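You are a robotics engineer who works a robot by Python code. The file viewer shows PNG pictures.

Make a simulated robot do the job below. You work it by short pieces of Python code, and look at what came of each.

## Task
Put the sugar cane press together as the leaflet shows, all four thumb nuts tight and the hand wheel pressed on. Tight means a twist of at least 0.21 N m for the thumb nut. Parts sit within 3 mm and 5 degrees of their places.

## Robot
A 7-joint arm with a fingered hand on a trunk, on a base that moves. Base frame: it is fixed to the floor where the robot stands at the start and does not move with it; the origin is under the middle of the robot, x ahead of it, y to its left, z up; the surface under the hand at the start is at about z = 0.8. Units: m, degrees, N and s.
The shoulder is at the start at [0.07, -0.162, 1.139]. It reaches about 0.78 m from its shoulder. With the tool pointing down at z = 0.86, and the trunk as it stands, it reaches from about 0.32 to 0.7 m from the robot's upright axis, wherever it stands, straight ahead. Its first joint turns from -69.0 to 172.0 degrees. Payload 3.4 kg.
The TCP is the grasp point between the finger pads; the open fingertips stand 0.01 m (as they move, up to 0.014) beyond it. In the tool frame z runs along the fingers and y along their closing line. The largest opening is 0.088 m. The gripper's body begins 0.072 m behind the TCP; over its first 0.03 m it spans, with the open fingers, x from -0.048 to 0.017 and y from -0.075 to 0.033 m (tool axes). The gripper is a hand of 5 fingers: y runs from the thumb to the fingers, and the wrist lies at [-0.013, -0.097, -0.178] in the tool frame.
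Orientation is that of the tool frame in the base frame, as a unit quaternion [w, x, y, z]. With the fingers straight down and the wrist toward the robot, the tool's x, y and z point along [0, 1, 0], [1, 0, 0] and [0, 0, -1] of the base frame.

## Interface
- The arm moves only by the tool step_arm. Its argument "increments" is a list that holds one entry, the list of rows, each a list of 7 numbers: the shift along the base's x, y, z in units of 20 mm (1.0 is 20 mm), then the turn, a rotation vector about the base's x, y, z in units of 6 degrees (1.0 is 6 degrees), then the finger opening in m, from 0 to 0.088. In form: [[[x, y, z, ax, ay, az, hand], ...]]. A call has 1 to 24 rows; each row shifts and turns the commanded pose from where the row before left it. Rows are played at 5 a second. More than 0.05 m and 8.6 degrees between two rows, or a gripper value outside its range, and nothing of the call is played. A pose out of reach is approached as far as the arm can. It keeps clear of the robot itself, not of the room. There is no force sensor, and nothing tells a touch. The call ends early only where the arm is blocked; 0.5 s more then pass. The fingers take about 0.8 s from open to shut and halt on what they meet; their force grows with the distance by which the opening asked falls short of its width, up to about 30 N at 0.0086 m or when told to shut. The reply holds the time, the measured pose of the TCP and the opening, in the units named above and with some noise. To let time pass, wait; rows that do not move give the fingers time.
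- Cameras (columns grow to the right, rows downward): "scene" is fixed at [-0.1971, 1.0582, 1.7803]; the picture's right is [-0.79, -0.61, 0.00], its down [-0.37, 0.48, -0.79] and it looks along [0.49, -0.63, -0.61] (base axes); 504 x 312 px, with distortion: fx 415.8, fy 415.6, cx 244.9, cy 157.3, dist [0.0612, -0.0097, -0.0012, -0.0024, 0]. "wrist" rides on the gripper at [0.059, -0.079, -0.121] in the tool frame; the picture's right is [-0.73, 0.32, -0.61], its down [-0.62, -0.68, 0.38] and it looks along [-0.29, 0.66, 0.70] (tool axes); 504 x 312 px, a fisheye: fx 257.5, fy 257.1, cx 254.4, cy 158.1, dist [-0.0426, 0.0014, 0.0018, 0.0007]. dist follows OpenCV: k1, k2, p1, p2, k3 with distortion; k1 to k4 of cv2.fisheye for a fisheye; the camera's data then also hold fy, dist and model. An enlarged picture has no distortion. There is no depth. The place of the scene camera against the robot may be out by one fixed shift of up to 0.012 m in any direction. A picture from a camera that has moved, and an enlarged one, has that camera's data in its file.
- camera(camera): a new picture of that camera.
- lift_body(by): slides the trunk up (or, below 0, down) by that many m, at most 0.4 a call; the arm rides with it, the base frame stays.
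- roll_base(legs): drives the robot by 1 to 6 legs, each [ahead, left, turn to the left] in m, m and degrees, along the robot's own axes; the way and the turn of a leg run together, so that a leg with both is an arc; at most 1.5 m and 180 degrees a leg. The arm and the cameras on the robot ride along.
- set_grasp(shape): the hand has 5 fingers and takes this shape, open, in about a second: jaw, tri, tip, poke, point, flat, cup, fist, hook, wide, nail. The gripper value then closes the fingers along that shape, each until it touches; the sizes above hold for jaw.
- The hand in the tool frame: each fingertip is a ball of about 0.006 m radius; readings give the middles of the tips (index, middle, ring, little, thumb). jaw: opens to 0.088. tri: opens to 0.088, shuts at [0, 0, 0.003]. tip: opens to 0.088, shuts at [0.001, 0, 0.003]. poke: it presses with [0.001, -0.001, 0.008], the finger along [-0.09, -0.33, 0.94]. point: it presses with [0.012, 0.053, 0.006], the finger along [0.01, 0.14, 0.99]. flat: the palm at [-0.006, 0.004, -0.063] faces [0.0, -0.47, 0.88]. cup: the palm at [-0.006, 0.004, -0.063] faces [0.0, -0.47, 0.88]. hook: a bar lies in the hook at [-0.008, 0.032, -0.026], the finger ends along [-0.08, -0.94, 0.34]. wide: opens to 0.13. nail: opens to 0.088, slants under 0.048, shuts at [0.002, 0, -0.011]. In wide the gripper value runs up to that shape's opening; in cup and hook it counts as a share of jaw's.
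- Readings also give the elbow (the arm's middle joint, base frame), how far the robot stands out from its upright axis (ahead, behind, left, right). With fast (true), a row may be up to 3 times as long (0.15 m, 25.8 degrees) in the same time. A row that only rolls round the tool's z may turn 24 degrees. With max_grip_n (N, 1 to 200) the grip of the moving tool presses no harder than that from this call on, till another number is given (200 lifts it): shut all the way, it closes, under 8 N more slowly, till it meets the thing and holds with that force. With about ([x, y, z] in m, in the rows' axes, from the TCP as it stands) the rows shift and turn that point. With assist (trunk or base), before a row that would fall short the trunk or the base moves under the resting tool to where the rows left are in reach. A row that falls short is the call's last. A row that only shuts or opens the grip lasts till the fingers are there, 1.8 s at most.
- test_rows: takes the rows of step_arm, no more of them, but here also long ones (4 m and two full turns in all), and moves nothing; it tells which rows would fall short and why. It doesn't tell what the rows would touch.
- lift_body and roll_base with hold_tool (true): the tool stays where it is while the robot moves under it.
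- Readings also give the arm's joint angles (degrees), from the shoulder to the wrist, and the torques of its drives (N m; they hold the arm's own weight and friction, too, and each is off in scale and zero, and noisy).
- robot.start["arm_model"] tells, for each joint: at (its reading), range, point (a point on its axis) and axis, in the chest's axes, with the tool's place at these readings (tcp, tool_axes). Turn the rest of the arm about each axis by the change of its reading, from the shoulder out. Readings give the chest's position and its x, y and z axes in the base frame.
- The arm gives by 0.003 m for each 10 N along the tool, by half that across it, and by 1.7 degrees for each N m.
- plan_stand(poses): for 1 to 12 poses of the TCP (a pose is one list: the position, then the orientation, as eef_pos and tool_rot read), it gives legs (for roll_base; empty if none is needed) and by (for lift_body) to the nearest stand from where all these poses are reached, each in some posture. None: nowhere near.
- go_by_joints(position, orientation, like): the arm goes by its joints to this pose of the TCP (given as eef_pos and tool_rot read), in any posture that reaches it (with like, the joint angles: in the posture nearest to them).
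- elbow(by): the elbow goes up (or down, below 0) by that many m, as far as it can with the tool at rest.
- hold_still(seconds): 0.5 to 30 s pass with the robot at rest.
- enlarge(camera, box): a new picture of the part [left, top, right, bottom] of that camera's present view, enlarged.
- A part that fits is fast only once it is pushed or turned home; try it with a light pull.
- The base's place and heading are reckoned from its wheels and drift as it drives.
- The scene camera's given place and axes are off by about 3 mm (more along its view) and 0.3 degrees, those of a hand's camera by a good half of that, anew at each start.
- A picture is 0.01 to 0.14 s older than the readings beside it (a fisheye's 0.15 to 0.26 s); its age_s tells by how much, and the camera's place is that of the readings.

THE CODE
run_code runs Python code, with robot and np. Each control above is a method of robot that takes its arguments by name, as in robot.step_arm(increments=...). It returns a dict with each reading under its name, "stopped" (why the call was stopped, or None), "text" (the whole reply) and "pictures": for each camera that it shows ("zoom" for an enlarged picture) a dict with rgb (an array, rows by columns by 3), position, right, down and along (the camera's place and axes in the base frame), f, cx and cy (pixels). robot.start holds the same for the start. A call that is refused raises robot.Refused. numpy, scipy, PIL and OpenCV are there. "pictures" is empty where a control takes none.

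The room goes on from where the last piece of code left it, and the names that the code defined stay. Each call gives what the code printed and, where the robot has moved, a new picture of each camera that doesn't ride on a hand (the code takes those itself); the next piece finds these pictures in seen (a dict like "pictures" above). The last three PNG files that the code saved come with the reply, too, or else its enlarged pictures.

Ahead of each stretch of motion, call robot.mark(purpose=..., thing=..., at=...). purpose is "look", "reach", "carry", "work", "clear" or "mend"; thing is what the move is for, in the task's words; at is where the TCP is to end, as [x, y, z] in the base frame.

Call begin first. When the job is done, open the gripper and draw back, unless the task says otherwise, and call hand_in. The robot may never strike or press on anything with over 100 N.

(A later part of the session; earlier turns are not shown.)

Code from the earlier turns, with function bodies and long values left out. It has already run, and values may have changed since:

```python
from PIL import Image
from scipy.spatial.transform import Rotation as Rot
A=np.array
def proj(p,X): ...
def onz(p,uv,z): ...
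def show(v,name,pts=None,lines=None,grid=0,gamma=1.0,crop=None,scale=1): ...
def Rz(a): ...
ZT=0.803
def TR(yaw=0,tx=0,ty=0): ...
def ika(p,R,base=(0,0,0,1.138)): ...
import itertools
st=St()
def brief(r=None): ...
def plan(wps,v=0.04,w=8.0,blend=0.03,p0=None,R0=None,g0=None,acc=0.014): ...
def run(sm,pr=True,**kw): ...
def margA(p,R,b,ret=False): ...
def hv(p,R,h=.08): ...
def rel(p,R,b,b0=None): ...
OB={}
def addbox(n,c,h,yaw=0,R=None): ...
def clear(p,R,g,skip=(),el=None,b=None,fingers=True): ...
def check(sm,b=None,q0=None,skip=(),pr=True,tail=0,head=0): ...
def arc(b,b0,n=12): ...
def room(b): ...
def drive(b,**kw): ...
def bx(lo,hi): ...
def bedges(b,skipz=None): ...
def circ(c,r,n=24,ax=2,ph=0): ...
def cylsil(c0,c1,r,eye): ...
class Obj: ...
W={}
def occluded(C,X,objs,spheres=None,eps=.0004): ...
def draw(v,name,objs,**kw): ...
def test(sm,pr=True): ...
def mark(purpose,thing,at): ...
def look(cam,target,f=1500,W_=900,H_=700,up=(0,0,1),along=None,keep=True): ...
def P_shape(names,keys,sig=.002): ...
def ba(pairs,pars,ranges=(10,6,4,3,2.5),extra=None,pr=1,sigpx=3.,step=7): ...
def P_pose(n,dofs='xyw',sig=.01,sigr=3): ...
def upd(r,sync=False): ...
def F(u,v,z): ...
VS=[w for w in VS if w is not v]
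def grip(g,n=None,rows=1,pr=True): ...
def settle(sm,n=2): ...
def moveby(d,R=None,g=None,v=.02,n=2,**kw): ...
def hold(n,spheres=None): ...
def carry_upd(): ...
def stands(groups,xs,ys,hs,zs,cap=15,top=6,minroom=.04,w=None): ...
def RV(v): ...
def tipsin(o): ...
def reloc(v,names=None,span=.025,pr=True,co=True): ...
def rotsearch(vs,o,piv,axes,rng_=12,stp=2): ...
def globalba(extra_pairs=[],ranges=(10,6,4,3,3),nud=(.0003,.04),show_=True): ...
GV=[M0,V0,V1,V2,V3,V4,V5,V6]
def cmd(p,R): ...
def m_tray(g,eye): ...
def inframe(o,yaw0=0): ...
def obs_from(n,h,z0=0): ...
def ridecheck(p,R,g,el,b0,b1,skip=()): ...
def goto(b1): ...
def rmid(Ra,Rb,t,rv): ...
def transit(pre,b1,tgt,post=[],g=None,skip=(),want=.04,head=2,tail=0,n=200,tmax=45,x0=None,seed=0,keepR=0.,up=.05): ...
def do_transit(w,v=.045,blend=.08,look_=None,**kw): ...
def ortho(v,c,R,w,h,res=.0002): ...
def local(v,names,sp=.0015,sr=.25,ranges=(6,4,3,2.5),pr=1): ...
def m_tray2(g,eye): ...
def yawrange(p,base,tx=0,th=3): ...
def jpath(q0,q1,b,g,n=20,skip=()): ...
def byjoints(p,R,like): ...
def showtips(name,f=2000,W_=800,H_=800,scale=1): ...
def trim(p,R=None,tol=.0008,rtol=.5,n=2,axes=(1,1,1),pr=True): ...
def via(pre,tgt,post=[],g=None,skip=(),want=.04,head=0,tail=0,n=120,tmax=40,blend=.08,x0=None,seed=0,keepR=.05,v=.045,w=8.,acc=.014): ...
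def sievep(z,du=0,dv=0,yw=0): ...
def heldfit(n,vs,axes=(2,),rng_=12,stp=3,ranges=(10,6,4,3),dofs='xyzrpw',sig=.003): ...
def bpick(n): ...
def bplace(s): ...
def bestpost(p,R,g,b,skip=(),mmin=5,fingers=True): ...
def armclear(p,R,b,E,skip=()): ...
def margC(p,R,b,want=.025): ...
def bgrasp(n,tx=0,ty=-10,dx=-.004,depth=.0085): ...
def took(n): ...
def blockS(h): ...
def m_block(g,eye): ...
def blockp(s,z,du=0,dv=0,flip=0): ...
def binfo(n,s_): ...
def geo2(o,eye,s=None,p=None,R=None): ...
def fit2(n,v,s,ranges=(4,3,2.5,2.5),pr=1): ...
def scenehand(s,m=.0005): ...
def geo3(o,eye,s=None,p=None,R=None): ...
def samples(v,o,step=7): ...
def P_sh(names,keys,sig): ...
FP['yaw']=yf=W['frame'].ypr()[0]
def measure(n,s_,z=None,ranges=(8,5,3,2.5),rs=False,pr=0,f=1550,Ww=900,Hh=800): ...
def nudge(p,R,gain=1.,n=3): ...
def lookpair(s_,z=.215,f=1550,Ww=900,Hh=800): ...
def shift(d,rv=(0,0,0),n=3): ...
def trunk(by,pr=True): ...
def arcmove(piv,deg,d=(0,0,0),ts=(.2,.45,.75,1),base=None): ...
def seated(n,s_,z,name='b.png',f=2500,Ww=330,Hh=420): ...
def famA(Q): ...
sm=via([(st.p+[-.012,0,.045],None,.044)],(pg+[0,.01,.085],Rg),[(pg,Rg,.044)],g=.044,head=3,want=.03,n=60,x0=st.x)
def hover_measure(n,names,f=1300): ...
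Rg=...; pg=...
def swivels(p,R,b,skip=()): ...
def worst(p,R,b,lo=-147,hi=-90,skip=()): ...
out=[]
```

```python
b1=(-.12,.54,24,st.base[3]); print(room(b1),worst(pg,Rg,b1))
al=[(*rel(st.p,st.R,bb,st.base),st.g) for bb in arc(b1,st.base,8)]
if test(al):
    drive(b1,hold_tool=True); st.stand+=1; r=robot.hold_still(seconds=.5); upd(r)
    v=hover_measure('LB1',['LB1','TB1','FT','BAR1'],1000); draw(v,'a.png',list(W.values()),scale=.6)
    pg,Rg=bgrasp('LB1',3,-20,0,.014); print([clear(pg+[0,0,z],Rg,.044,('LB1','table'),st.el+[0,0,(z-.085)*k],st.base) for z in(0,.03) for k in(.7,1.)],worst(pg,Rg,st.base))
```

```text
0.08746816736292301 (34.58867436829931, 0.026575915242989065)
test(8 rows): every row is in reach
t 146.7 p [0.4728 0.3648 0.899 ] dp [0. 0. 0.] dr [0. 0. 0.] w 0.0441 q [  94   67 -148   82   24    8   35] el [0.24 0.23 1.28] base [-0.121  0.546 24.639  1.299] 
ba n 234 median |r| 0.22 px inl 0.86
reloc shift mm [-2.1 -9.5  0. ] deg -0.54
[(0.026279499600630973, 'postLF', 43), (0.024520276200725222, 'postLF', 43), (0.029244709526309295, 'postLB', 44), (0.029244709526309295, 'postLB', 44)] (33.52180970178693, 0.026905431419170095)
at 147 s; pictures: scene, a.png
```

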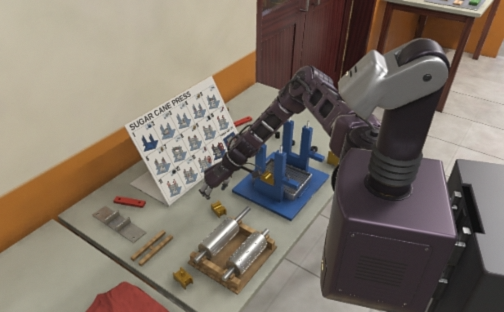

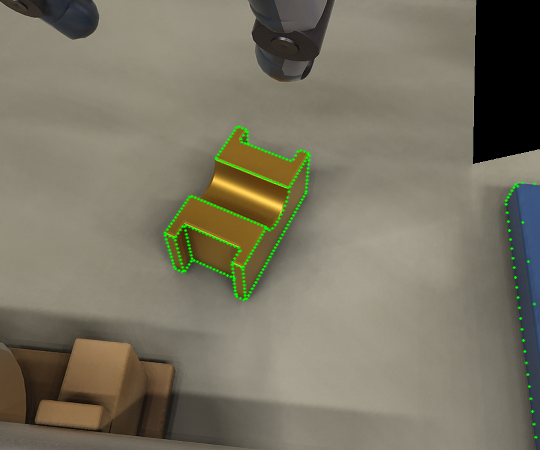

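```python
def descend(pg,Rg,g,skip,bias=.0012,h=.028,off=(0,0,0)):
    sm=plan([(pg+A(off)+[0,0,h],Rg,g),(pg+[0,0,bias],Rg,g,.011)],blend=.015); m,c=check(sm,skip=skip)
    if not test(sm): raise RuntimeError('reach')
    run(settle(sm,1),pr=False); print('at grasp: err mm',((st.mp-pg)*1000).round(1),'q',st.q.round(),'el',st.el.round(2))
def pinch(n,N,spheres,up=.04,dest=None,thing=None,lift_v=.02):
    o=W[n]; grip(0.,N,pr=False); took(n); hold(n,spheres); print('w',st.r['gripper_width'],tipsin(o)[[0,1,4]].tolist())
    if thing: mark('carry',thing,dest)
    moveby([0,0,up],v=lift_v,pr=False); carry_upd()
def inhand(n,axes=(2,1),f=1500,name='a.png',rng_=6,stp=2,Ww=700,Hh=620,c=(0,0,.012)):
    o=W[n]; v=look('wrist',o.p+o.R@A(c),f=f,W_=Ww,H_=Hh); s=look('scene',o.p,f=2500,W_=260,H_=220); scenehand(s)
    if axes: rotsearch([v,s],o,st.mp,[o.R[:,k] for k in axes],rng_,stp)
    ba([(v,o),(s,o),(s,o)],P_pose(n,'xyzrpw',.002,2),ranges=(12,8,5,3,2.5),step=5); hold(n); print(o,'w',st.r['gripper_width'],tipsin(o)[[0,1,4]].tolist())
    if name: draw(v,name,[o],gamma=.8,step=8,scale=.75)
    st.v,st.s=v,s
descend(pg,Rg,.044,('LB1',))
if np.linalg.norm(st.mp-pg)>.002: trim(pg+(st.mp-pg)*.3,None,tol=.001,n=1)
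pinch('LB1',20,blockS(.0246),dest=F(0,-.085,.21),thing='lower bearing block'); inhand('LB1')
```

```text
rows 6 margin 20.8 end q [  55   62 -111   63    9   14   41] clear [(0.002, 'table', 4, 5), (0.01, 'table', 4, 4), (0.021, 'table', 4, 3)]
test(6 rows): every row is in reach
at grasp: err mm [1.4 1.  1.6] q [  61.   60. -123.   62.   31.   15.   24.] el [0.24 0.25 1.21]
trim 0 err mm [-0.87 -0.05  0.4 ] 
in hand [ 3.5989  0.3936 13.8705] [-176.8  -19.9  178.9]
w 0.0232 [[-8.4, 17.8, 6.9], [7.4, 17.2, 13.1], [-1.7, -17.6, 12.3]]
turned (np.float64(2.0), np.float64(0.0))
ba n 452 median |r| 0.61 px inl 0.81
in hand [ 3.8125 -1.7305 12.8242] [-178.3  -20.4  179.7]
p=[0.4699 0.3402 0.8422] ypr=[-18.74   0.44  -1.29] w 0.0227 [[-8.1, 19.7, 6.3], [7.6, 19.2, 12.5], [-0.0, -16.4, 12.4]]
at 153 s; pictures: scene, a.png
```

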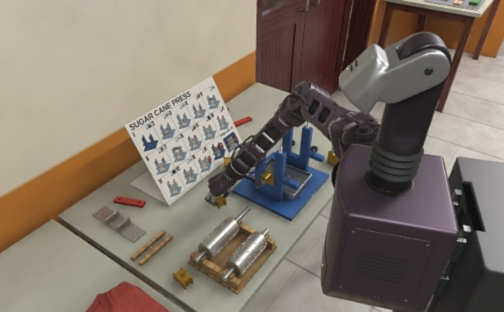

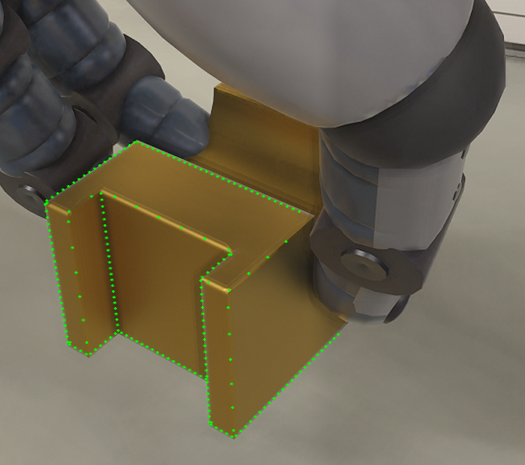

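```python
def famA(Q): return (Q[:,2]<10)&(Q[:,0]>5)&(Q[:,4]>0)&(Q[:,5]<-12)
G=[[[blockp(-1,z) for z in(.19,.26)]],[hv([.275,.45,.835],TR(2),.1)],[[(F(0,0,z),TR(yf)) for z in(.095,.17,.28)]]]
out=stands(G,np.arange(-.25,.01,.04),np.arange(.1,.46,.05),(-15,0,15,30,45),(1.16,1.22,1.28,1.34),top=8,cap=14,w=[1.5,1,1])
```

```text
(45.7, (-0.21, 0.3, 15.0, 1.28), [20, 14, 24])
(45.6, (-0.17, 0.35, 0.0, 1.28), [17, 14, 28])
(45.6, (-0.21, 0.3, 15.0, 1.34), [23, 16, 31])
(45.6, (-0.25, 0.3, 30.0, 1.34), [13, 15, 33])
(45.6, (-0.25, 0.3, 15.0, 1.28), [15, 18, 30])
(45.5, (-0.17, 0.35, 0.0, 1.34), [20, 15, 34])
(45.3, (-0.17, 0.25, 15.0, 1.28), [27, 14, 18])
(45.3, (-0.21, 0.25, 30.0, 1.34), [18, 14, 23])
at 153 s; pictures: none, as the robot has not moved
```

```python
b1=(-.19,.27,15,1.3); print([int(margA(*x,b1)) for g_ in G for x in g_[0]])
w=transit([(st.p+[0,.003,.05],None,0)],b1,blockp(-1,.275),[(*blockp(-1,.2),0)],g=0,head=3,tail=0,want=.035,up=.15,n=220,keepR=.1)
```

```text
[32, 26, 16, 15, 38, 32, 23]
score -11.9 A [0.55 0.28 1.09] B [ 0.41 -0.06  1.14]
rows 10 9 margin 7.0 after drive [ 0.43 -0.09  1.09] clear [(0.054, 'studLB', 74), (0.043, 'studRB', 42), (0.074, 'studRB', 66)] room 0.095 end q [  91   74 -116   77  -41   46   73]
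test(19 rows): every row is in reach
at 153 s; pictures: scene
```

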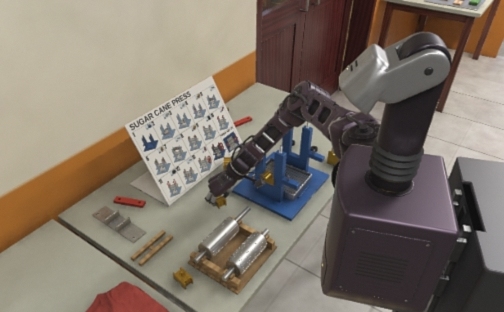

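```python
def lookall(s_,z=.23,skip=()):
    v=look('wrist',F(0,s_*.085,z),f=1000,W_=1100,H_=900); reloc(v,[n for n in W if n not in(st.hn,'sieve','tray')+tuple(skip)],span=.018); return v
run(plan(w[0],blend=.05,v=.04,acc=.01)); goto(b1); print(st.r['gripper_width'])
sm=plan([w[2][0],w[2][1],(*blockp(-1,.25),0)],blend=.04,v=.035,w=7,acc=.01); m,c=check(sm,tail=2)
if test(sm) and c>.02 and st.r['gripper_width']>.018:
    run(settle(sm)); carry_upd(); v=lookall(-1); draw(v,'a.png',list(W.values()),gamma=.8,scale=.7)
    d,e=measure('LB1',-1,z=.235,rs=True,ranges=(14,8,5,3,2.5),f=1300); draw(st.s,'b.png',[W['LB1']],gamma=.8,scale=2.5,step=4)
```

```text
t 156.0 p [0.5523 0.2825 1.0913] dp [2.5 0.9 0.3] dr [ 0.3  0.1 -0.2] w 0.0231 q [ 106   70 -132   48  -20   64   54] el [0.23 0.22 1.31] base [-0.12   0.541 24.095  1.293] 
t 158.4 p [ 0.433  -0.1048  1.0897] dp [0. 0. 0.] dr [0. 0. 0.] w 0.0225 q [ 106   70 -132   47  -20   65   54] el [ 0.12 -0.11  1.31] base [-0.187  0.262 14.795  1.292] 
0.0225
rows 9 margin 12.3 end q [  92   77 -103   83  -53   54   86] clear [(0.036, 'studRB', 66, 6), (0.048, 'studRB', 66, 5), (0.068, 'studRB', 66, 4)]
test(9 rows): every row is in reach
t 160.7 p [0.3852 0.0204 1.0657] dp [-0.7  0.6  1.1] dr [-0.1  0.1 -0. ] w 0.0225 q [ 110   75 -128   83  -44   50   82] el [ 0.1  -0.13  1.31] base [-0.187  0.264 14.795  1.296] 
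ba n 675 median |r| 0.71 px inl 0.83
reloc shift mm [2.2 5.7 0. ] deg 0.53
view nudge [ 0.6 -0.2 -1.  -0.2  0.1  0.5] turned (np.float64(1.5), np.float64(3.0))
LB1 u,v,z [  2.12   6.57 250.39] ypr [ 1.06  2.78 -1.19] tips [[-6.6, 19.2, 8.3], [6.5, 19.5, 14.1], [-2.0, -16.2, 12.1]]
at 161 s; pictures: scene, a.png, b.png
```

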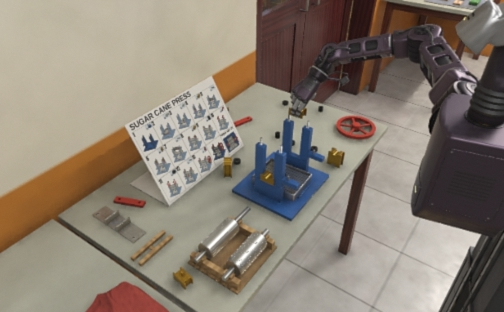

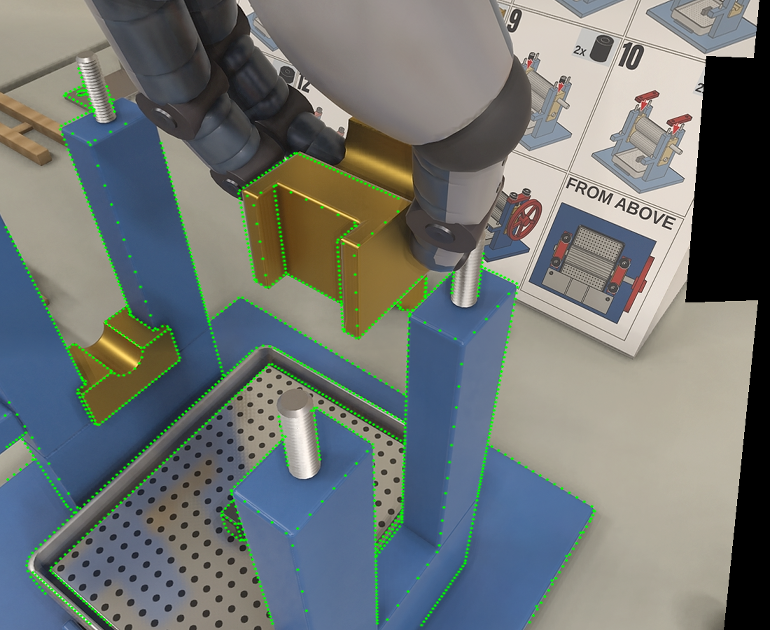

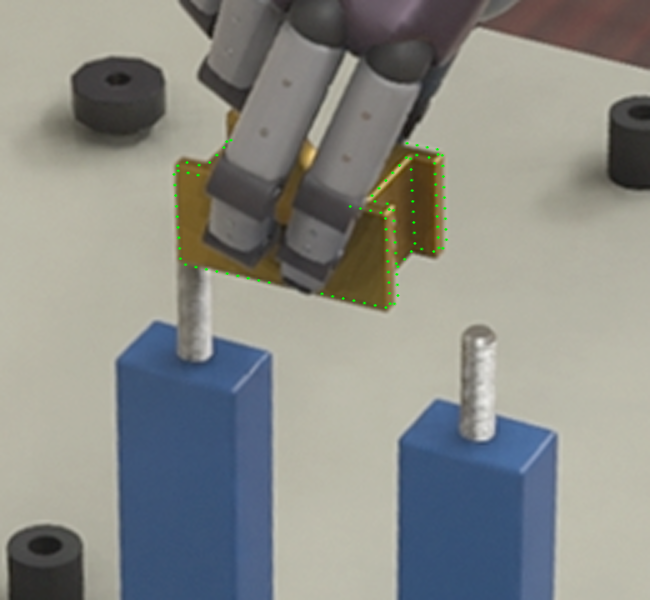

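```python
def flipof(n): return 180 if (W[n].R[:,0]@W['frame'].R[:,0])<0 else 0
def binfo(n,s_):
    o=W[n]; Rf=W['frame'].R; d=(o.p-F(0,s_*W['frame'].s['sv'],0))@Rf*1000; e=Rot.from_matrix(Rf.T@o.R@Rz(-flipof(n))).as_euler('ZYX',degrees=True); print(n,'u,v,z',d.round(2),'ypr',e.round(2),'tips',tipsin(o)[[0,1,4]].tolist()); return d,e
def bad(d,e): return max(abs(d[0])/.6,(abs(d[1])+abs(e[0])*.4)/.6,abs(e[1])/2,abs(e[2])/2.5)
def correct(n,s_,z,gain=.85,du=0,dv=0,rows=1):
    p,R=blockp(s_,z,du,dv,flipof(n)); d=(p-st.mp); e=Rot.from_matrix(R@st.mR.T).as_rotvec(degrees=True)
    p1=st.p+d*[gain,gain,1]; R1=RV(e*gain)@st.R
    if np.linalg.norm(d)>.008: sm=plan([(st.p+(p1-st.p)*[1,1,.35],R1,st.g),(p1,R1,st.g,.008)],blend=.006,w=4,v=.012)
    else: sm=[(p1,R1,st.g)]
    run(settle(sm,3),pr=False)
def align(n,s_,z=.2135,tries=4,first=1.,**kw):
    for i in range(tries):
        correct(n,s_,z,first if i==0 else .75); d,e=measure(n,s_,z=.215,ranges=(12,8,5,3,2.5),**kw)
        if bad(d,e)<1: break
    return d,e
d,e=align('LB1',-1); print(bad(d,e)); draw(st.v,'a.png',[W['LB1'],W['frame']],gamma=.8,step=8,scale=.8)
```

```text
view nudge [-0.2  0.7 -0.  -0.4  0.9 -0.7] LB1 u,v,z [ -0.44   1.01 213.33] ypr [-0.23  0.26 -0.05] tips [[-7.2, 19.8, 9.1], [5.9, 20.2, 14.9], [-2.5, -15.5, 12.9]]
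view nudge [-0.7  1.2  0.4 -0.2  1.6 -1. ] LB1 u,v,z [ -0.19   0.16 213.21] ypr [-0.14  0.32  0.21] tips [[-7.6, 19.8, 9.9], [5.4, 20.2, 15.7], [-3.0, -15.5, 13.8]]
0.35983664216966244
at 163 s; pictures: scene, a.png
```

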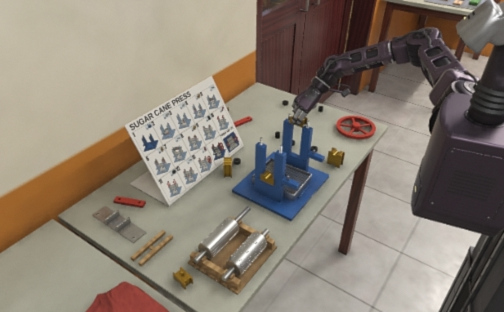

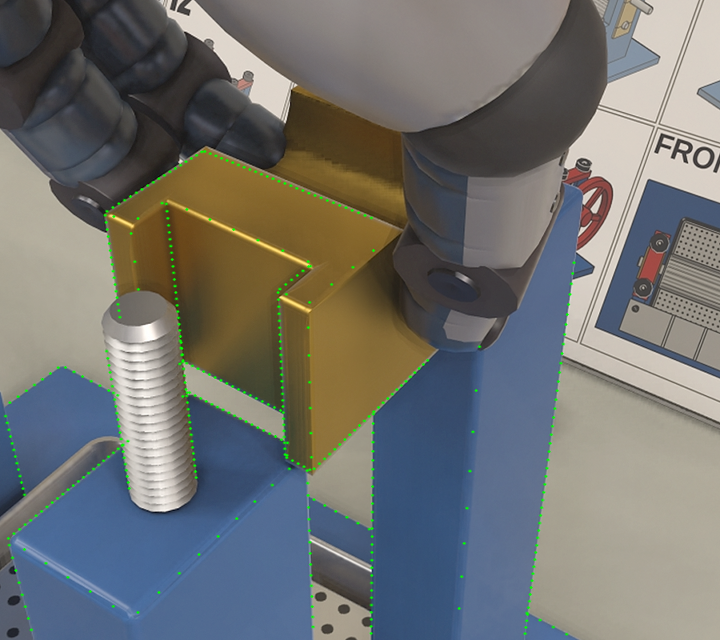

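```python
import inspect
mark('carry','lower block',st.mp+[0,0,-.03])
trunk(-.007); r=robot.hold_still(seconds=.5); upd(r)
d,e=measure('LB1',-1,z=.21,ranges=(12,8,5,3,2.5))
draw(st.v,'a.png',[W['LB1'],W['frame']],gamma=.8,step=8,scale=.8); draw(st.s,'b.png',[W['LB1']],scale=2.5,step=5,gamma=.8)
```

```text
trunk -0.007 got [ 0.9   0.74 -7.38] [ 0.08 -0.46 -0.02] t 164.2 w 0.0226 
view nudge [-0.5  0.9 -0.6 -1.5 -0.5 -1.5] LB1 u,v,z [  0.38   0.55 206.72] ypr [-0.3  -0.19  1.73] tips [[-7.2, 20.3, 8.6], [5.8, 20.9, 14.5], [-2.5, -14.9, 13.5]]
at 165 s; pictures: scene, a.png, b.png
```

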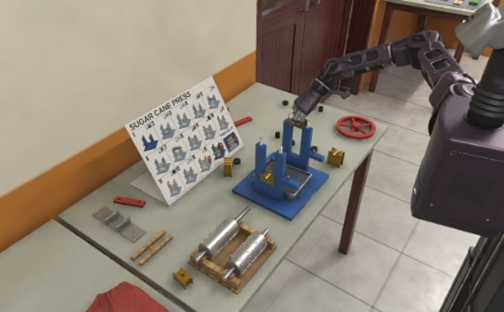

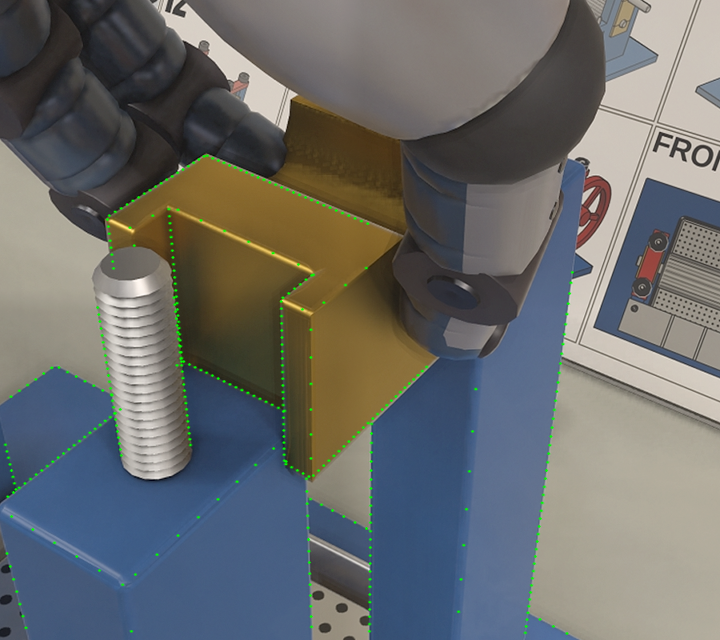

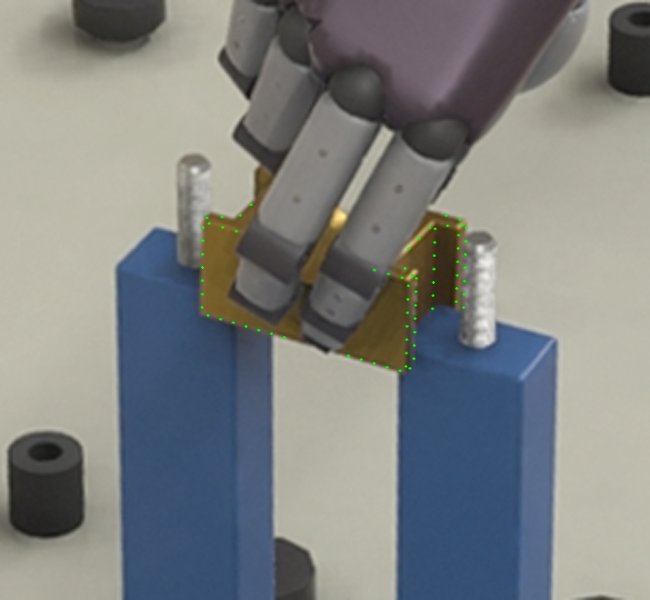

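```python
trunk(-.011); r=robot.hold_still(seconds=.5); upd(r)
d,e=measure('LB1',-1,z=.205,ranges=(12,8,5,3,2.5))
draw(st.v,'a.png',[W['LB1'],W['frame']],gamma=.8,step=8,scale=.8); draw(st.s,'b.png',[W['LB1']],scale=2.5,step=5,gamma=.8)
```

```text
trunk -0.011 got [  0.32  -0.49 -12.29] [-0.08 -0.06  0.1 ] t 165.4 w 0.0226 
view nudge [ 0.4  0.1 -0.7 -2.9 -0.2 -0.1] LB1 u,v,z [  0.71   0.16 195.26] ypr [-1.36 -0.67  1.81] tips [[-7.5, 20.0, 7.6], [5.6, 20.8, 13.3], [-2.0, -15.1, 12.5]]
at 166 s; pictures: scene, a.png, b.png
```

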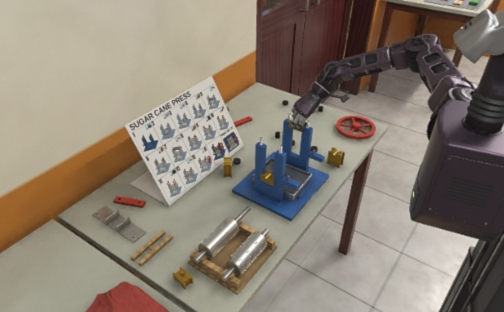

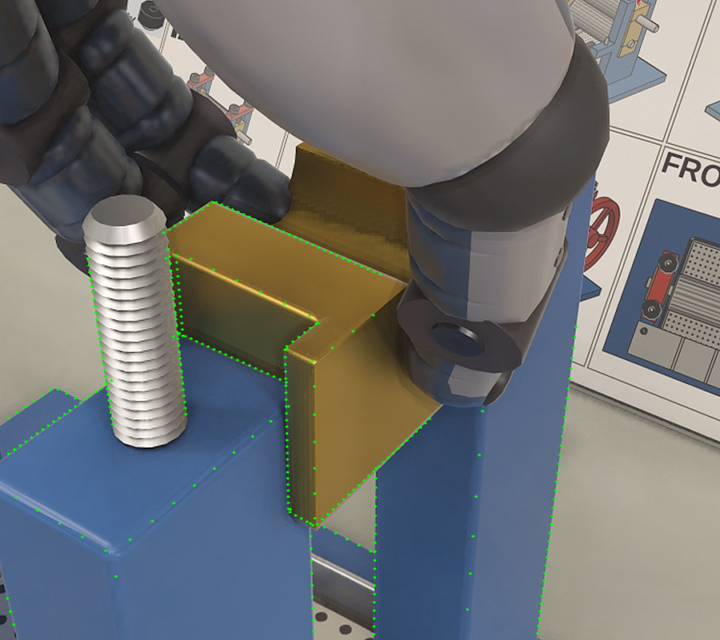

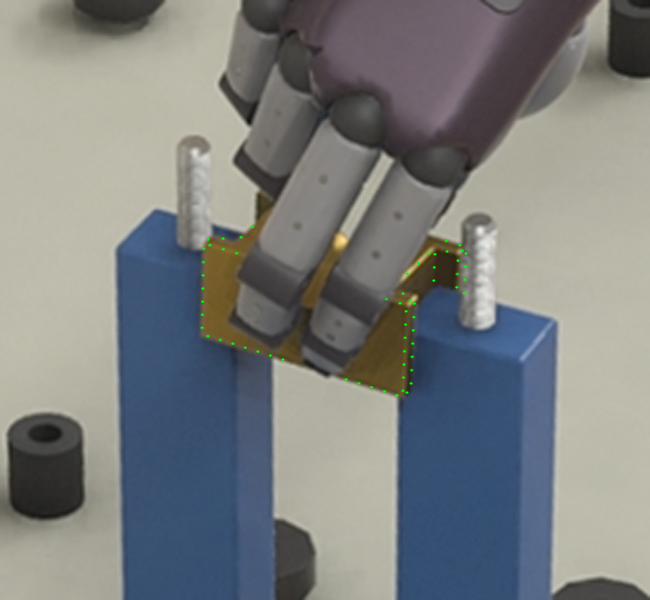

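```python
trunk(-.011); r=robot.hold_still(seconds=.5); upd(r)
d,e=measure('LB1',-1,z=.2,ranges=(12,8,5,3,2.5))
draw(st.v,'a.png',[W['LB1'],W['frame']],gamma=.8,step=8,scale=.8); draw(st.s,'b.png',[W['LB1']],scale=2.5,step=5,gamma=.8)
```

```text
trunk -0.011 got [  0.95   0.14 -10.2 ] [ 0.05 -0.   -0.09] t 166.7 w 0.0226 
view nudge [-0.5 -0.2 -0.9 -2.8 -1.2  0.6] LB1 u,v,z [  0.73  -0.14 184.47] ypr [-1.54 -0.9   1.82] tips [[-6.7, 20.4, 8.1], [6.4, 21.3, 13.8], [-1.1, -14.7, 12.9]]
at 167 s; pictures: scene, a.png, b.png
```

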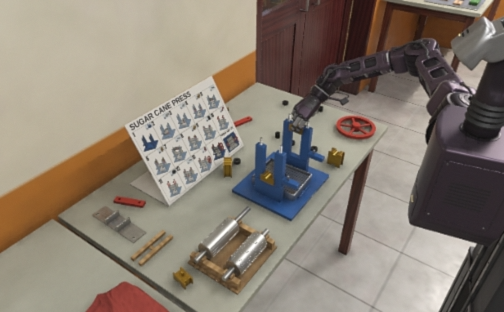

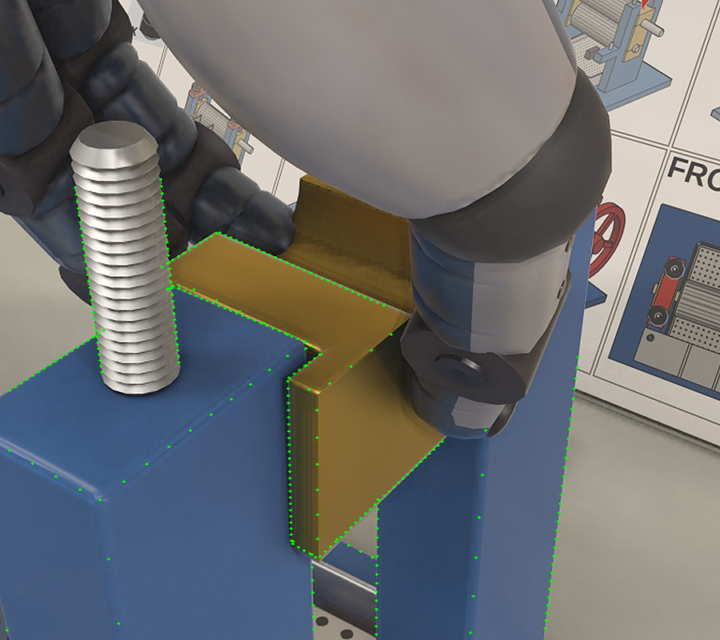

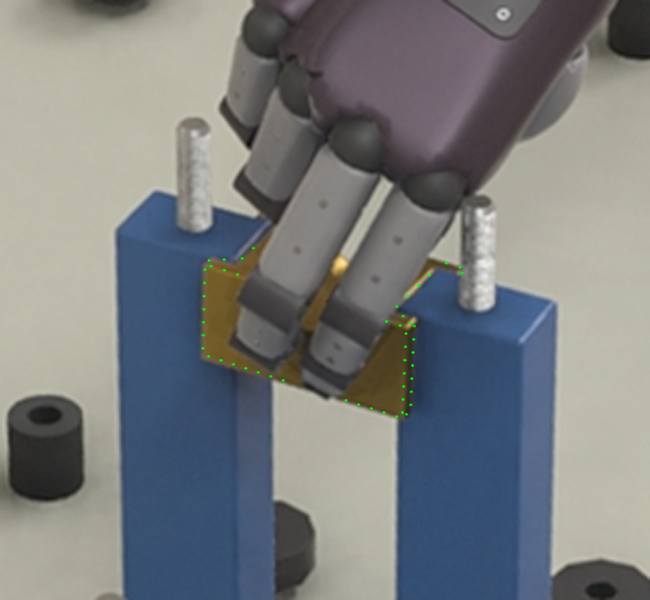

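```python
mark('clear','lower block',st.mp+[0,0,.06])
grip(.044,rows=2,pr=False); st.hn=None; st.held=np.zeros((0,4))
s=seated('LB1',-1,.079); brief()
```

```text
t 168.9 p [0.386  0.0203 1.0007] dp [0.  2.5 1.9] dr [-0.1 -0.2 -0.2] w 0.044 q [ 104   76 -129   83  -38   42   72] el [ 0.09 -0.13  1.28] base [-0.188  0.264 15.32   1.269]
at 169 s; pictures: scene, b.png
```

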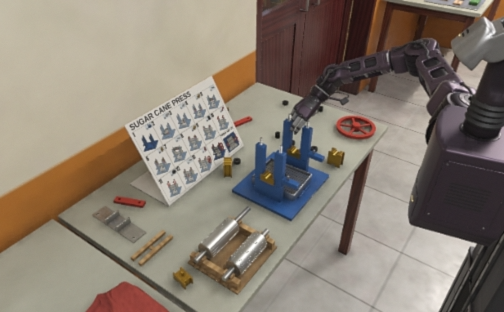

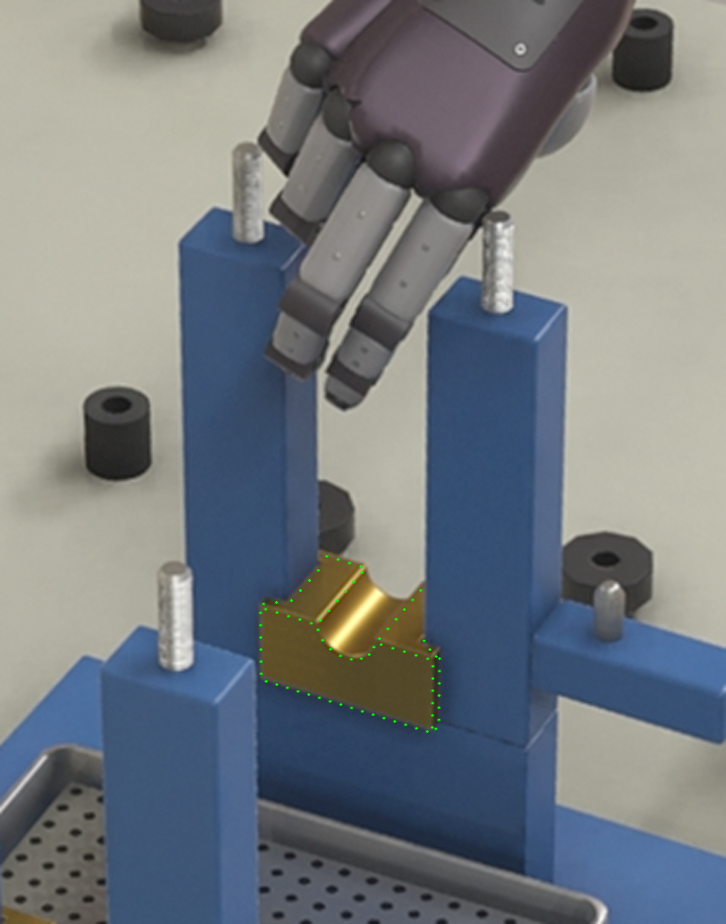

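```python
addbox('LB1',F(0,-.085,.091),[.026,.015,.0125],yf)
sR=look('scene',[.32,.44,ZT+.04],f=2500,W_=760,H_=620); show(sR,'a.png',scale=1.4,gamma=.9)
for k in('roll1','roll2','shaft1','shaft2','rack'): print(k,OB[k][0].round(4),OB[k][1].round(4))
print(len(VS),len(GV))
print([(i,w.get('cam'),w.get('stand')) for i,w in enumerate(GV)])
```

```text
roll1 [0.274 0.448 0.843] [0.03 0.07 0.03]
roll2 [0.364 0.452 0.843] [0.03 0.07 0.03]
shaft1 [0.274 0.448 0.843] [0.008 0.11  0.008]
shaft2 [0.365 0.425 0.843] [0.008 0.135 0.008]
rack [0.3191 0.4498 0.823 ] [0.085 0.093 0.02 ]
89 12
[(0, None, None), (1, 'wrist', 0), (2, 'wrist', 1), (3, 'wrist', 1), (4, 'wrist', 1), (5, 'wrist', 1), (6, 'wrist', 2), (7, 'wrist', 2), (8, 'wrist', 3), (9, 'wrist', 4), (10, 'wrist', 4), (11, 'wrist', 6)]
at 169 s; pictures: a.png
```

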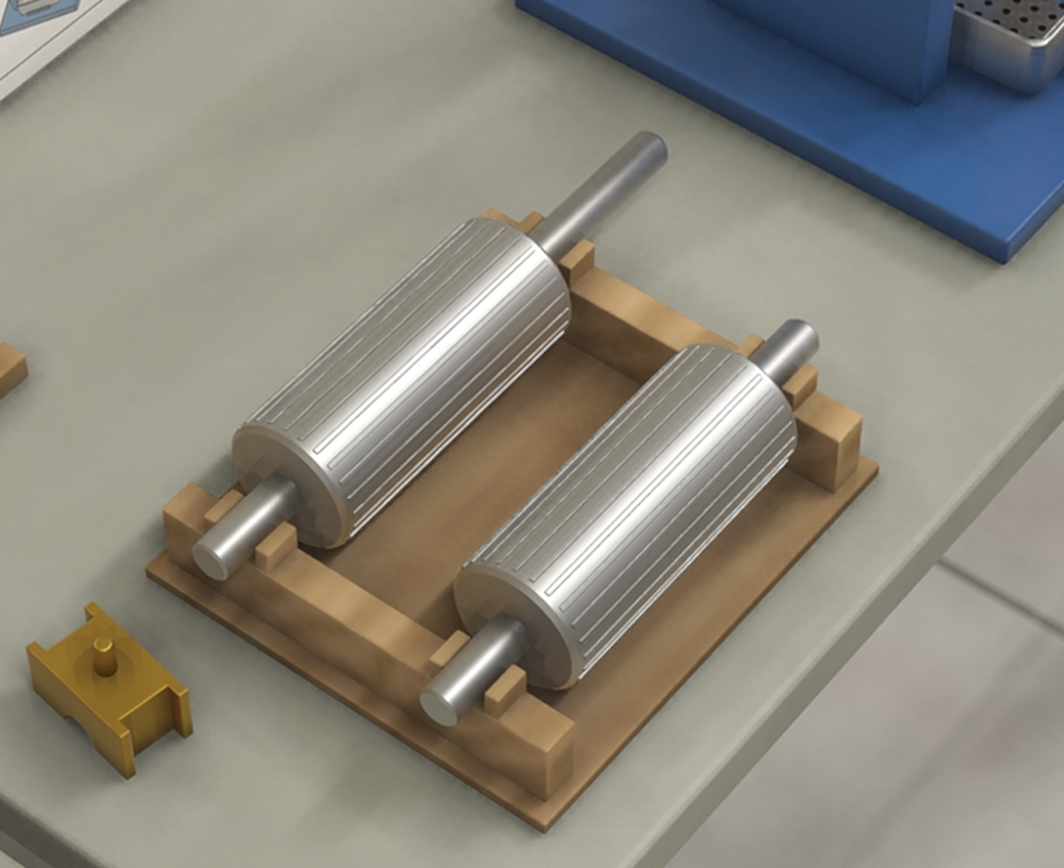

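```python
def m_roll(g,eye):
    r,hl,sr,c=g.r,g.hl,g.sr,g.c; E=cylsil([0,-hl+.008,0],[0,hl-.008,0],r,eye); e2=eye[[0,2]]
    def ring(y,rad,full,n=28):
        return [e if (full or ((e[0]+e[1])/2)[[0,2]]@e2>rad*rad*1.0) else [e[0],e[0]] for e in circ([0,y,0],rad,n,ax=1)]
    def ringback(y,rad,on,n=28):
        return [e if (on and ((e[0]+e[1])/2)[[0,2]]@e2<rad*rad) else [e[0],e[0]] for e in circ([0,y,0],rad,n,ax=1)]
    for s_,en in((1,g.e1),(-1,g.e2)):
        near=eye[1]*s_>hl
        E+=[e if not near else [e[0],e[0]] for e in ring(s_*(hl-c*.5),r-c*.5,False)]+ringback(s_*(hl-c*.5),r-c*.5,near)
        E+=cylsil([0,s_*(hl+.001),0],[0,s_*(en-.002),0],sr,eye); near=eye[1]*s_>en
        E+=[e if not near else [e[0],e[0]] for e in ring(s_*(en-.0004),sr-.0004,False,14)]+ringback(s_*(en-.0004),sr-.0004,near,14)
    k=r*.69; B=[bx([-k,-hl+.002,-k],[k,hl-.002,k]),bx([-r*.9,-hl+.002,-r*.38],[r*.9,hl-.002,r*.38]),bx([-r*.38,-hl+.002,-r*.9],[r*.38,hl-.002,r*.9]),bx([-.005,-g.e2+.002,-.005],[.005,g.e1-.002,.005])]
    return E,B
W['R1']=Obj(m_roll,dict(r=.03,hl=.069,sr=.008,c=.0015,e1=.11,e2=.11),[.274,.448,ZT+.040],2.2)
W['R2']=Obj(m_roll,dict(r=.03,hl=.069,sr=.008,c=.0015,e1=.11,e2=.16),[.364,.452,ZT+.040],2.2)
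draw(sR,'a.png',[W['R1'],W['R2']],scale=1.4,step=5)
for i,w in enumerate(VS):
    if w.get('cam')=='wrist':
        uv=proj(w,[W['R1'].p,W['R2'].p]); H_,W_=w['rgb'].shape[:2]
        ok=((uv>0)&(uv<[W_,H_])).all(1)&((A([W['R1'].p,W['R2'].p])-w['position'])@w['along']>0)
        if ok.any(): print(i,w.get('stand'),ok,w['position'].round(2),round(w['f']),any(w is q for q in GV))
```

```text
1 1 [False  True] [0.57 0.23 1.32] 1500 True
37 4 [False  True] [0.37 0.39 1.  ] 1000 True
44 5 [ True  True] [0.52 0.38 1.02] 900 False
at 169 s; pictures: a.png
```

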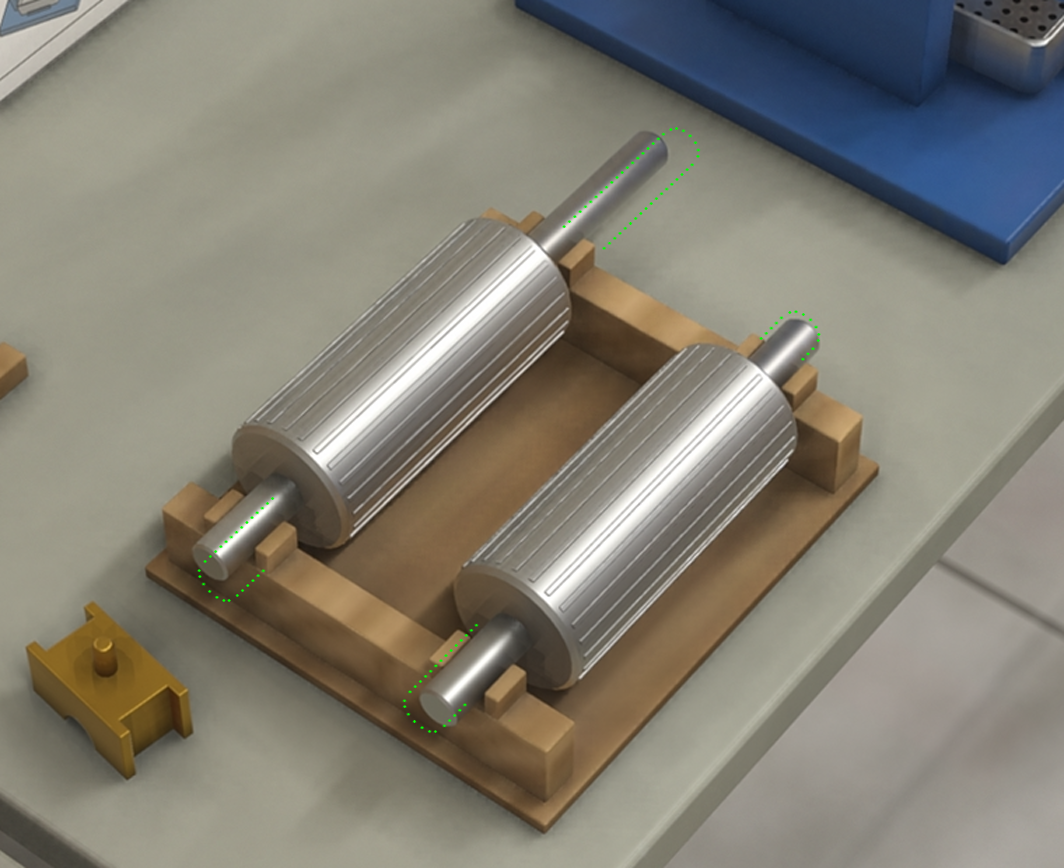

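```python
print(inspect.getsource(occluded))
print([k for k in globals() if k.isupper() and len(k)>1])
im1=show(VS[44],None,gamma=.8); im2=show(VS[37],None,gamma=.8); print(im1.shape,im2.shape)
Image.fromarray(im1).save('a.png'); Image.fromarray(im2).save('b.png')
```

```text
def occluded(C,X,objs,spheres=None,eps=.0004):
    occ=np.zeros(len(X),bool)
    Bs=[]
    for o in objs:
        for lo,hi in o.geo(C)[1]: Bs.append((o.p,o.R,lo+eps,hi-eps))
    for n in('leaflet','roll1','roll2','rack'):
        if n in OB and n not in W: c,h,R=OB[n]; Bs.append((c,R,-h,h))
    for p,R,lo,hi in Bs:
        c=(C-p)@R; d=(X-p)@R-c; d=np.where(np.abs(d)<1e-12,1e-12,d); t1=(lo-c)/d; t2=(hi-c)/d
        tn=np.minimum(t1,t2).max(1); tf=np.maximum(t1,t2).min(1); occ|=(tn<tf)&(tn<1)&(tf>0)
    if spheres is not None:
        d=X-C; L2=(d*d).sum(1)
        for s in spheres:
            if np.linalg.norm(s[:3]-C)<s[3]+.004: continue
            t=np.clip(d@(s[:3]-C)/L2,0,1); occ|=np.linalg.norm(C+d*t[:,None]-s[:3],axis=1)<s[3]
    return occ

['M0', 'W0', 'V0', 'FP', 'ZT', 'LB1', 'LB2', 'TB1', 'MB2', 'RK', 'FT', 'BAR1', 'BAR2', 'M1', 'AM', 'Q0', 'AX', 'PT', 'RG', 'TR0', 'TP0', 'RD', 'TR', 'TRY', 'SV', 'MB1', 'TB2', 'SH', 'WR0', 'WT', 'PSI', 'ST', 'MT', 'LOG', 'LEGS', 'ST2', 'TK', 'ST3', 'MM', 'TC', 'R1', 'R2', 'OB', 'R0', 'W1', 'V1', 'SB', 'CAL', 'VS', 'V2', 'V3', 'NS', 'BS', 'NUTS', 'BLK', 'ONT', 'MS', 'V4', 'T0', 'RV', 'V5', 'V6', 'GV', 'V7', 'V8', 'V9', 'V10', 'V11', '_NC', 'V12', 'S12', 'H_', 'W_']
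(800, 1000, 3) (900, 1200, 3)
at 169 s; pictures: a.png, b.png
```

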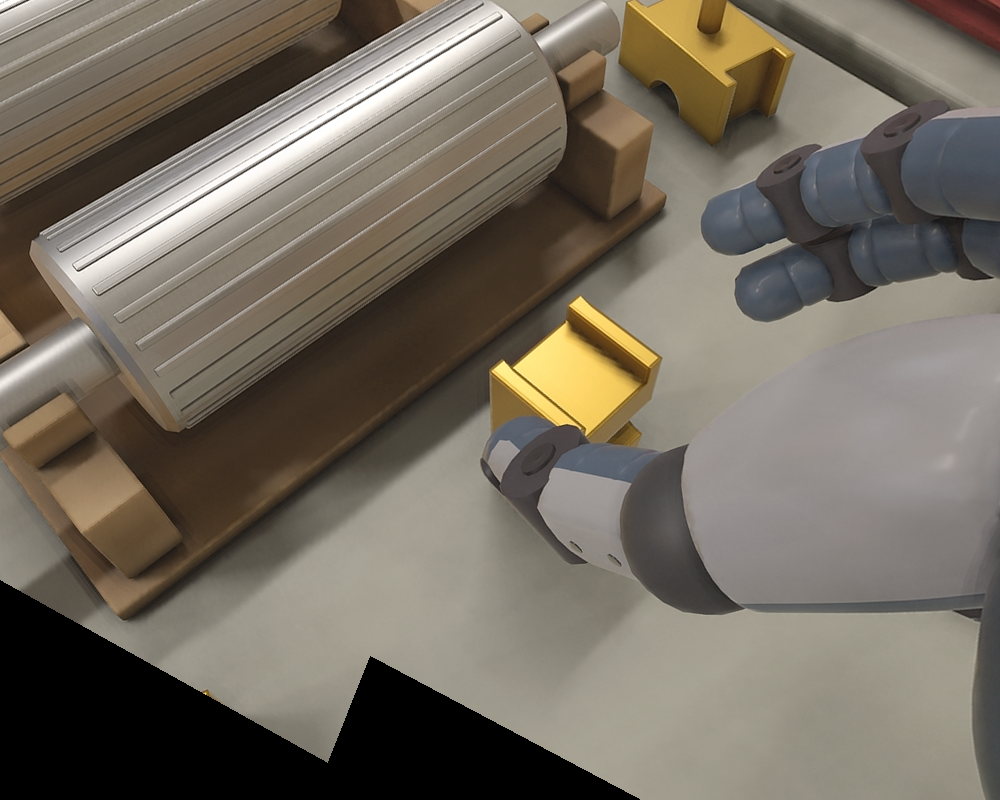

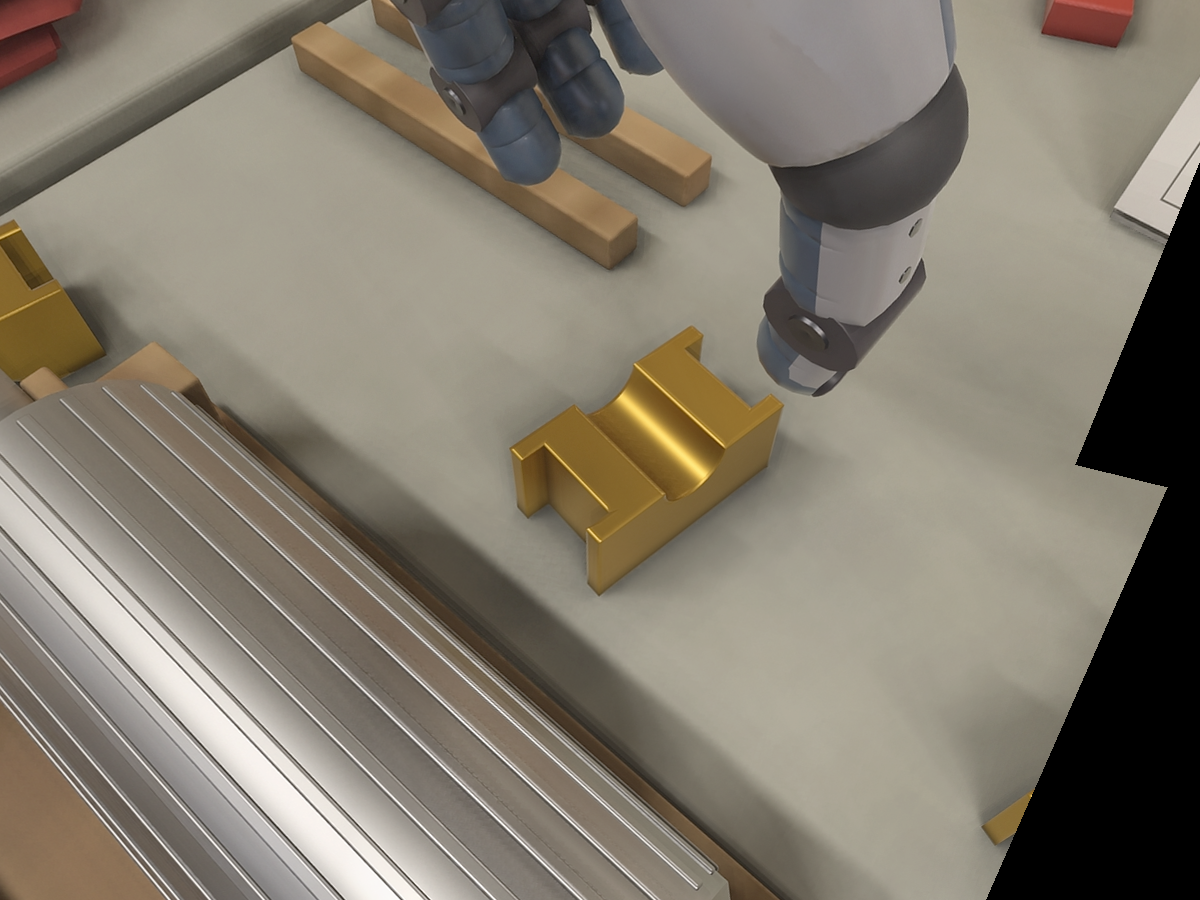

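```python
src=inspect.getsource(occluded).replace("('leaflet','roll1','roll2','rack')","('leaflet',)"); exec(src)
px=lambda u,v_:(A([u,v_])+.5)/1.4-.5
for z in(.040,):
    a=[onz(sR,px(*q),ZT+z) for q in[(438,706),(797,339),(210,562),(648,151)]]; print(A(a).round(4))
for q,z in[((878,464),.004),((545,824),.004),((147,568),.004),((545,832),0),((574,722),.032),((549,752),.032),((548,797),.004),((163,507),.032),((191,482),.032),((862,415),.032),((838,437),.032),((838,491),.004),((594,247),.043),((574,264),.043),((296,530),.043),((268,553),.043)]: print(q,onz(sR,px(*q),ZT+z).round(4))
```

```text
[[0.2677 0.5514 0.8413]
 [0.2762 0.3439 0.8413]
 [0.3675 0.5559 0.8413]
 [0.3779 0.3037 0.8413]]
(878, 464) [0.2345 0.3465 0.8053]
(545, 824) [0.226  0.5457 0.8053]
(147, 568) [0.4044 0.5531 0.8053]
(545, 832) [0.2257 0.5461 0.8013]
(574, 722) [0.2327 0.5228 0.8333]
(549, 752) [0.2312 0.5376 0.8333]
(548, 797) [0.2323 0.5367 0.8053]
(163, 507) [0.4019 0.5443 0.8333]
(191, 482) [0.4023 0.5298 0.8333]
(862, 415) [0.2402 0.3521 0.8333]
(838, 437) [0.2405 0.366  0.8333]
(838, 491) [0.238  0.3662 0.8053]
(594, 247) [0.3598 0.3581 0.8443]
(574, 264) [0.3599 0.3695 0.8443]
(296, 530) [0.3528 0.5281 0.8443]
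(268, 553) [0.3532 0.5418 0.8443]
at 169 s; pictures: none, as the robot has not moved
```

```python
def m_rack(g,eye):
    B=[bx([-g.a,-g.b,0],[g.a,g.b,g.t])]; E=bedges(B[0])
    for s_ in(1,-1):
        y0,y1=sorted([s_*g.y0,s_*g.y1]); b=bx([-g.ra,y0,g.t],[g.ra,y1,g.h]); B.append(b); E+=bedges(b)
        for xc in(-g.xc,g.xc):
            for t in(1,-1):
                x0,x1=sorted([xc+t*g.c0,xc+t*g.c1]); b=bx([x0,y0,g.h],[x1,y1,g.h2]); B.append(b); E+=bedges(b,0)
    return E,B
W['rack']=Obj(m_rack,dict(a=.0893,b=.0995,t=.004,ra=.084,y0=.0785,y1=.0925,h=.032,xc=.05,c0=.0095,c1=.0155,h2=.043),[.3193,.4498,ZT],2.4)
for n,sx,e2 in(('R1',-1,.104),('R2',1,.149)):
    o=W[n]; o.R=Rz(2.4); o.p=W['rack'].p+o.R@[sx*.05,0,.04]; o.s.update(e1=.104,e2=e2,hl=.067,r=.029)
v44,v37=VS[44],VS[37]
pairs=[(sR,W[n]) for n in('R1','R2','rack')]*2+[(w,W[n]) for w in(v44,v37) for n in('R1','R2','rack','TB1')]
ba([(sR,W[n]) for n in('R1','R2','rack')],P_pose('R1','xyw',.003,1)+P_pose('R2','xyw',.003,1)+P_pose('rack','xyw',.003,1)+P_shape(['R1','R2'],['r','hl','sr','e1'])+P_shape(['R1'],['e2'])+P_shape(['R2'],['e2'])+P_shape(['rack'],list(W['rack'].s)),ranges=(6,4,3,2.5),pr=2,step=5)
draw(sR,'a.png',[W['R1'],W['R2'],W['rack']],scale=1.4,step=5); draw(v44,'b.png',[W['R1'],W['R2'],W['rack'],W['TB1']],step=7)
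```

```text
ba n 1008 median |r| 0.27 px inl 0.94
R1.x 271.31±0.21, R1.y 448.16±0.50, R1.w 0.03±0.22, R2.x 371.17±0.19, R2.y 452.39±0.51, R2.w -0.10±0.15, rack.x 319.61±0.30, rack.y 449.99±0.32, rack.w -0.08±0.07, R1:r 27.21±0.14, R1:hl 66.56±0.43, R1:sr 8.56±0.24, R1:e1 104.50±0.70, R1:e2 104.45±1.45, R2:e2 149.70±1.31, rack:a 90.18±0.27, rack:b 100.55±0.30, rack:t 4.54±0.42, rack:ra 84.79±0.27, rack:y0 77.35±0.19, rack:y1 93.01±0.18, rack:h 34.04±0.54, rack:xc 49.95±0.19, rack:c0 8.87±0.29, rack:c1 14.61±0.26, rack:h2 45.07±0.58
at 169 s; pictures: a.png, b.png
```

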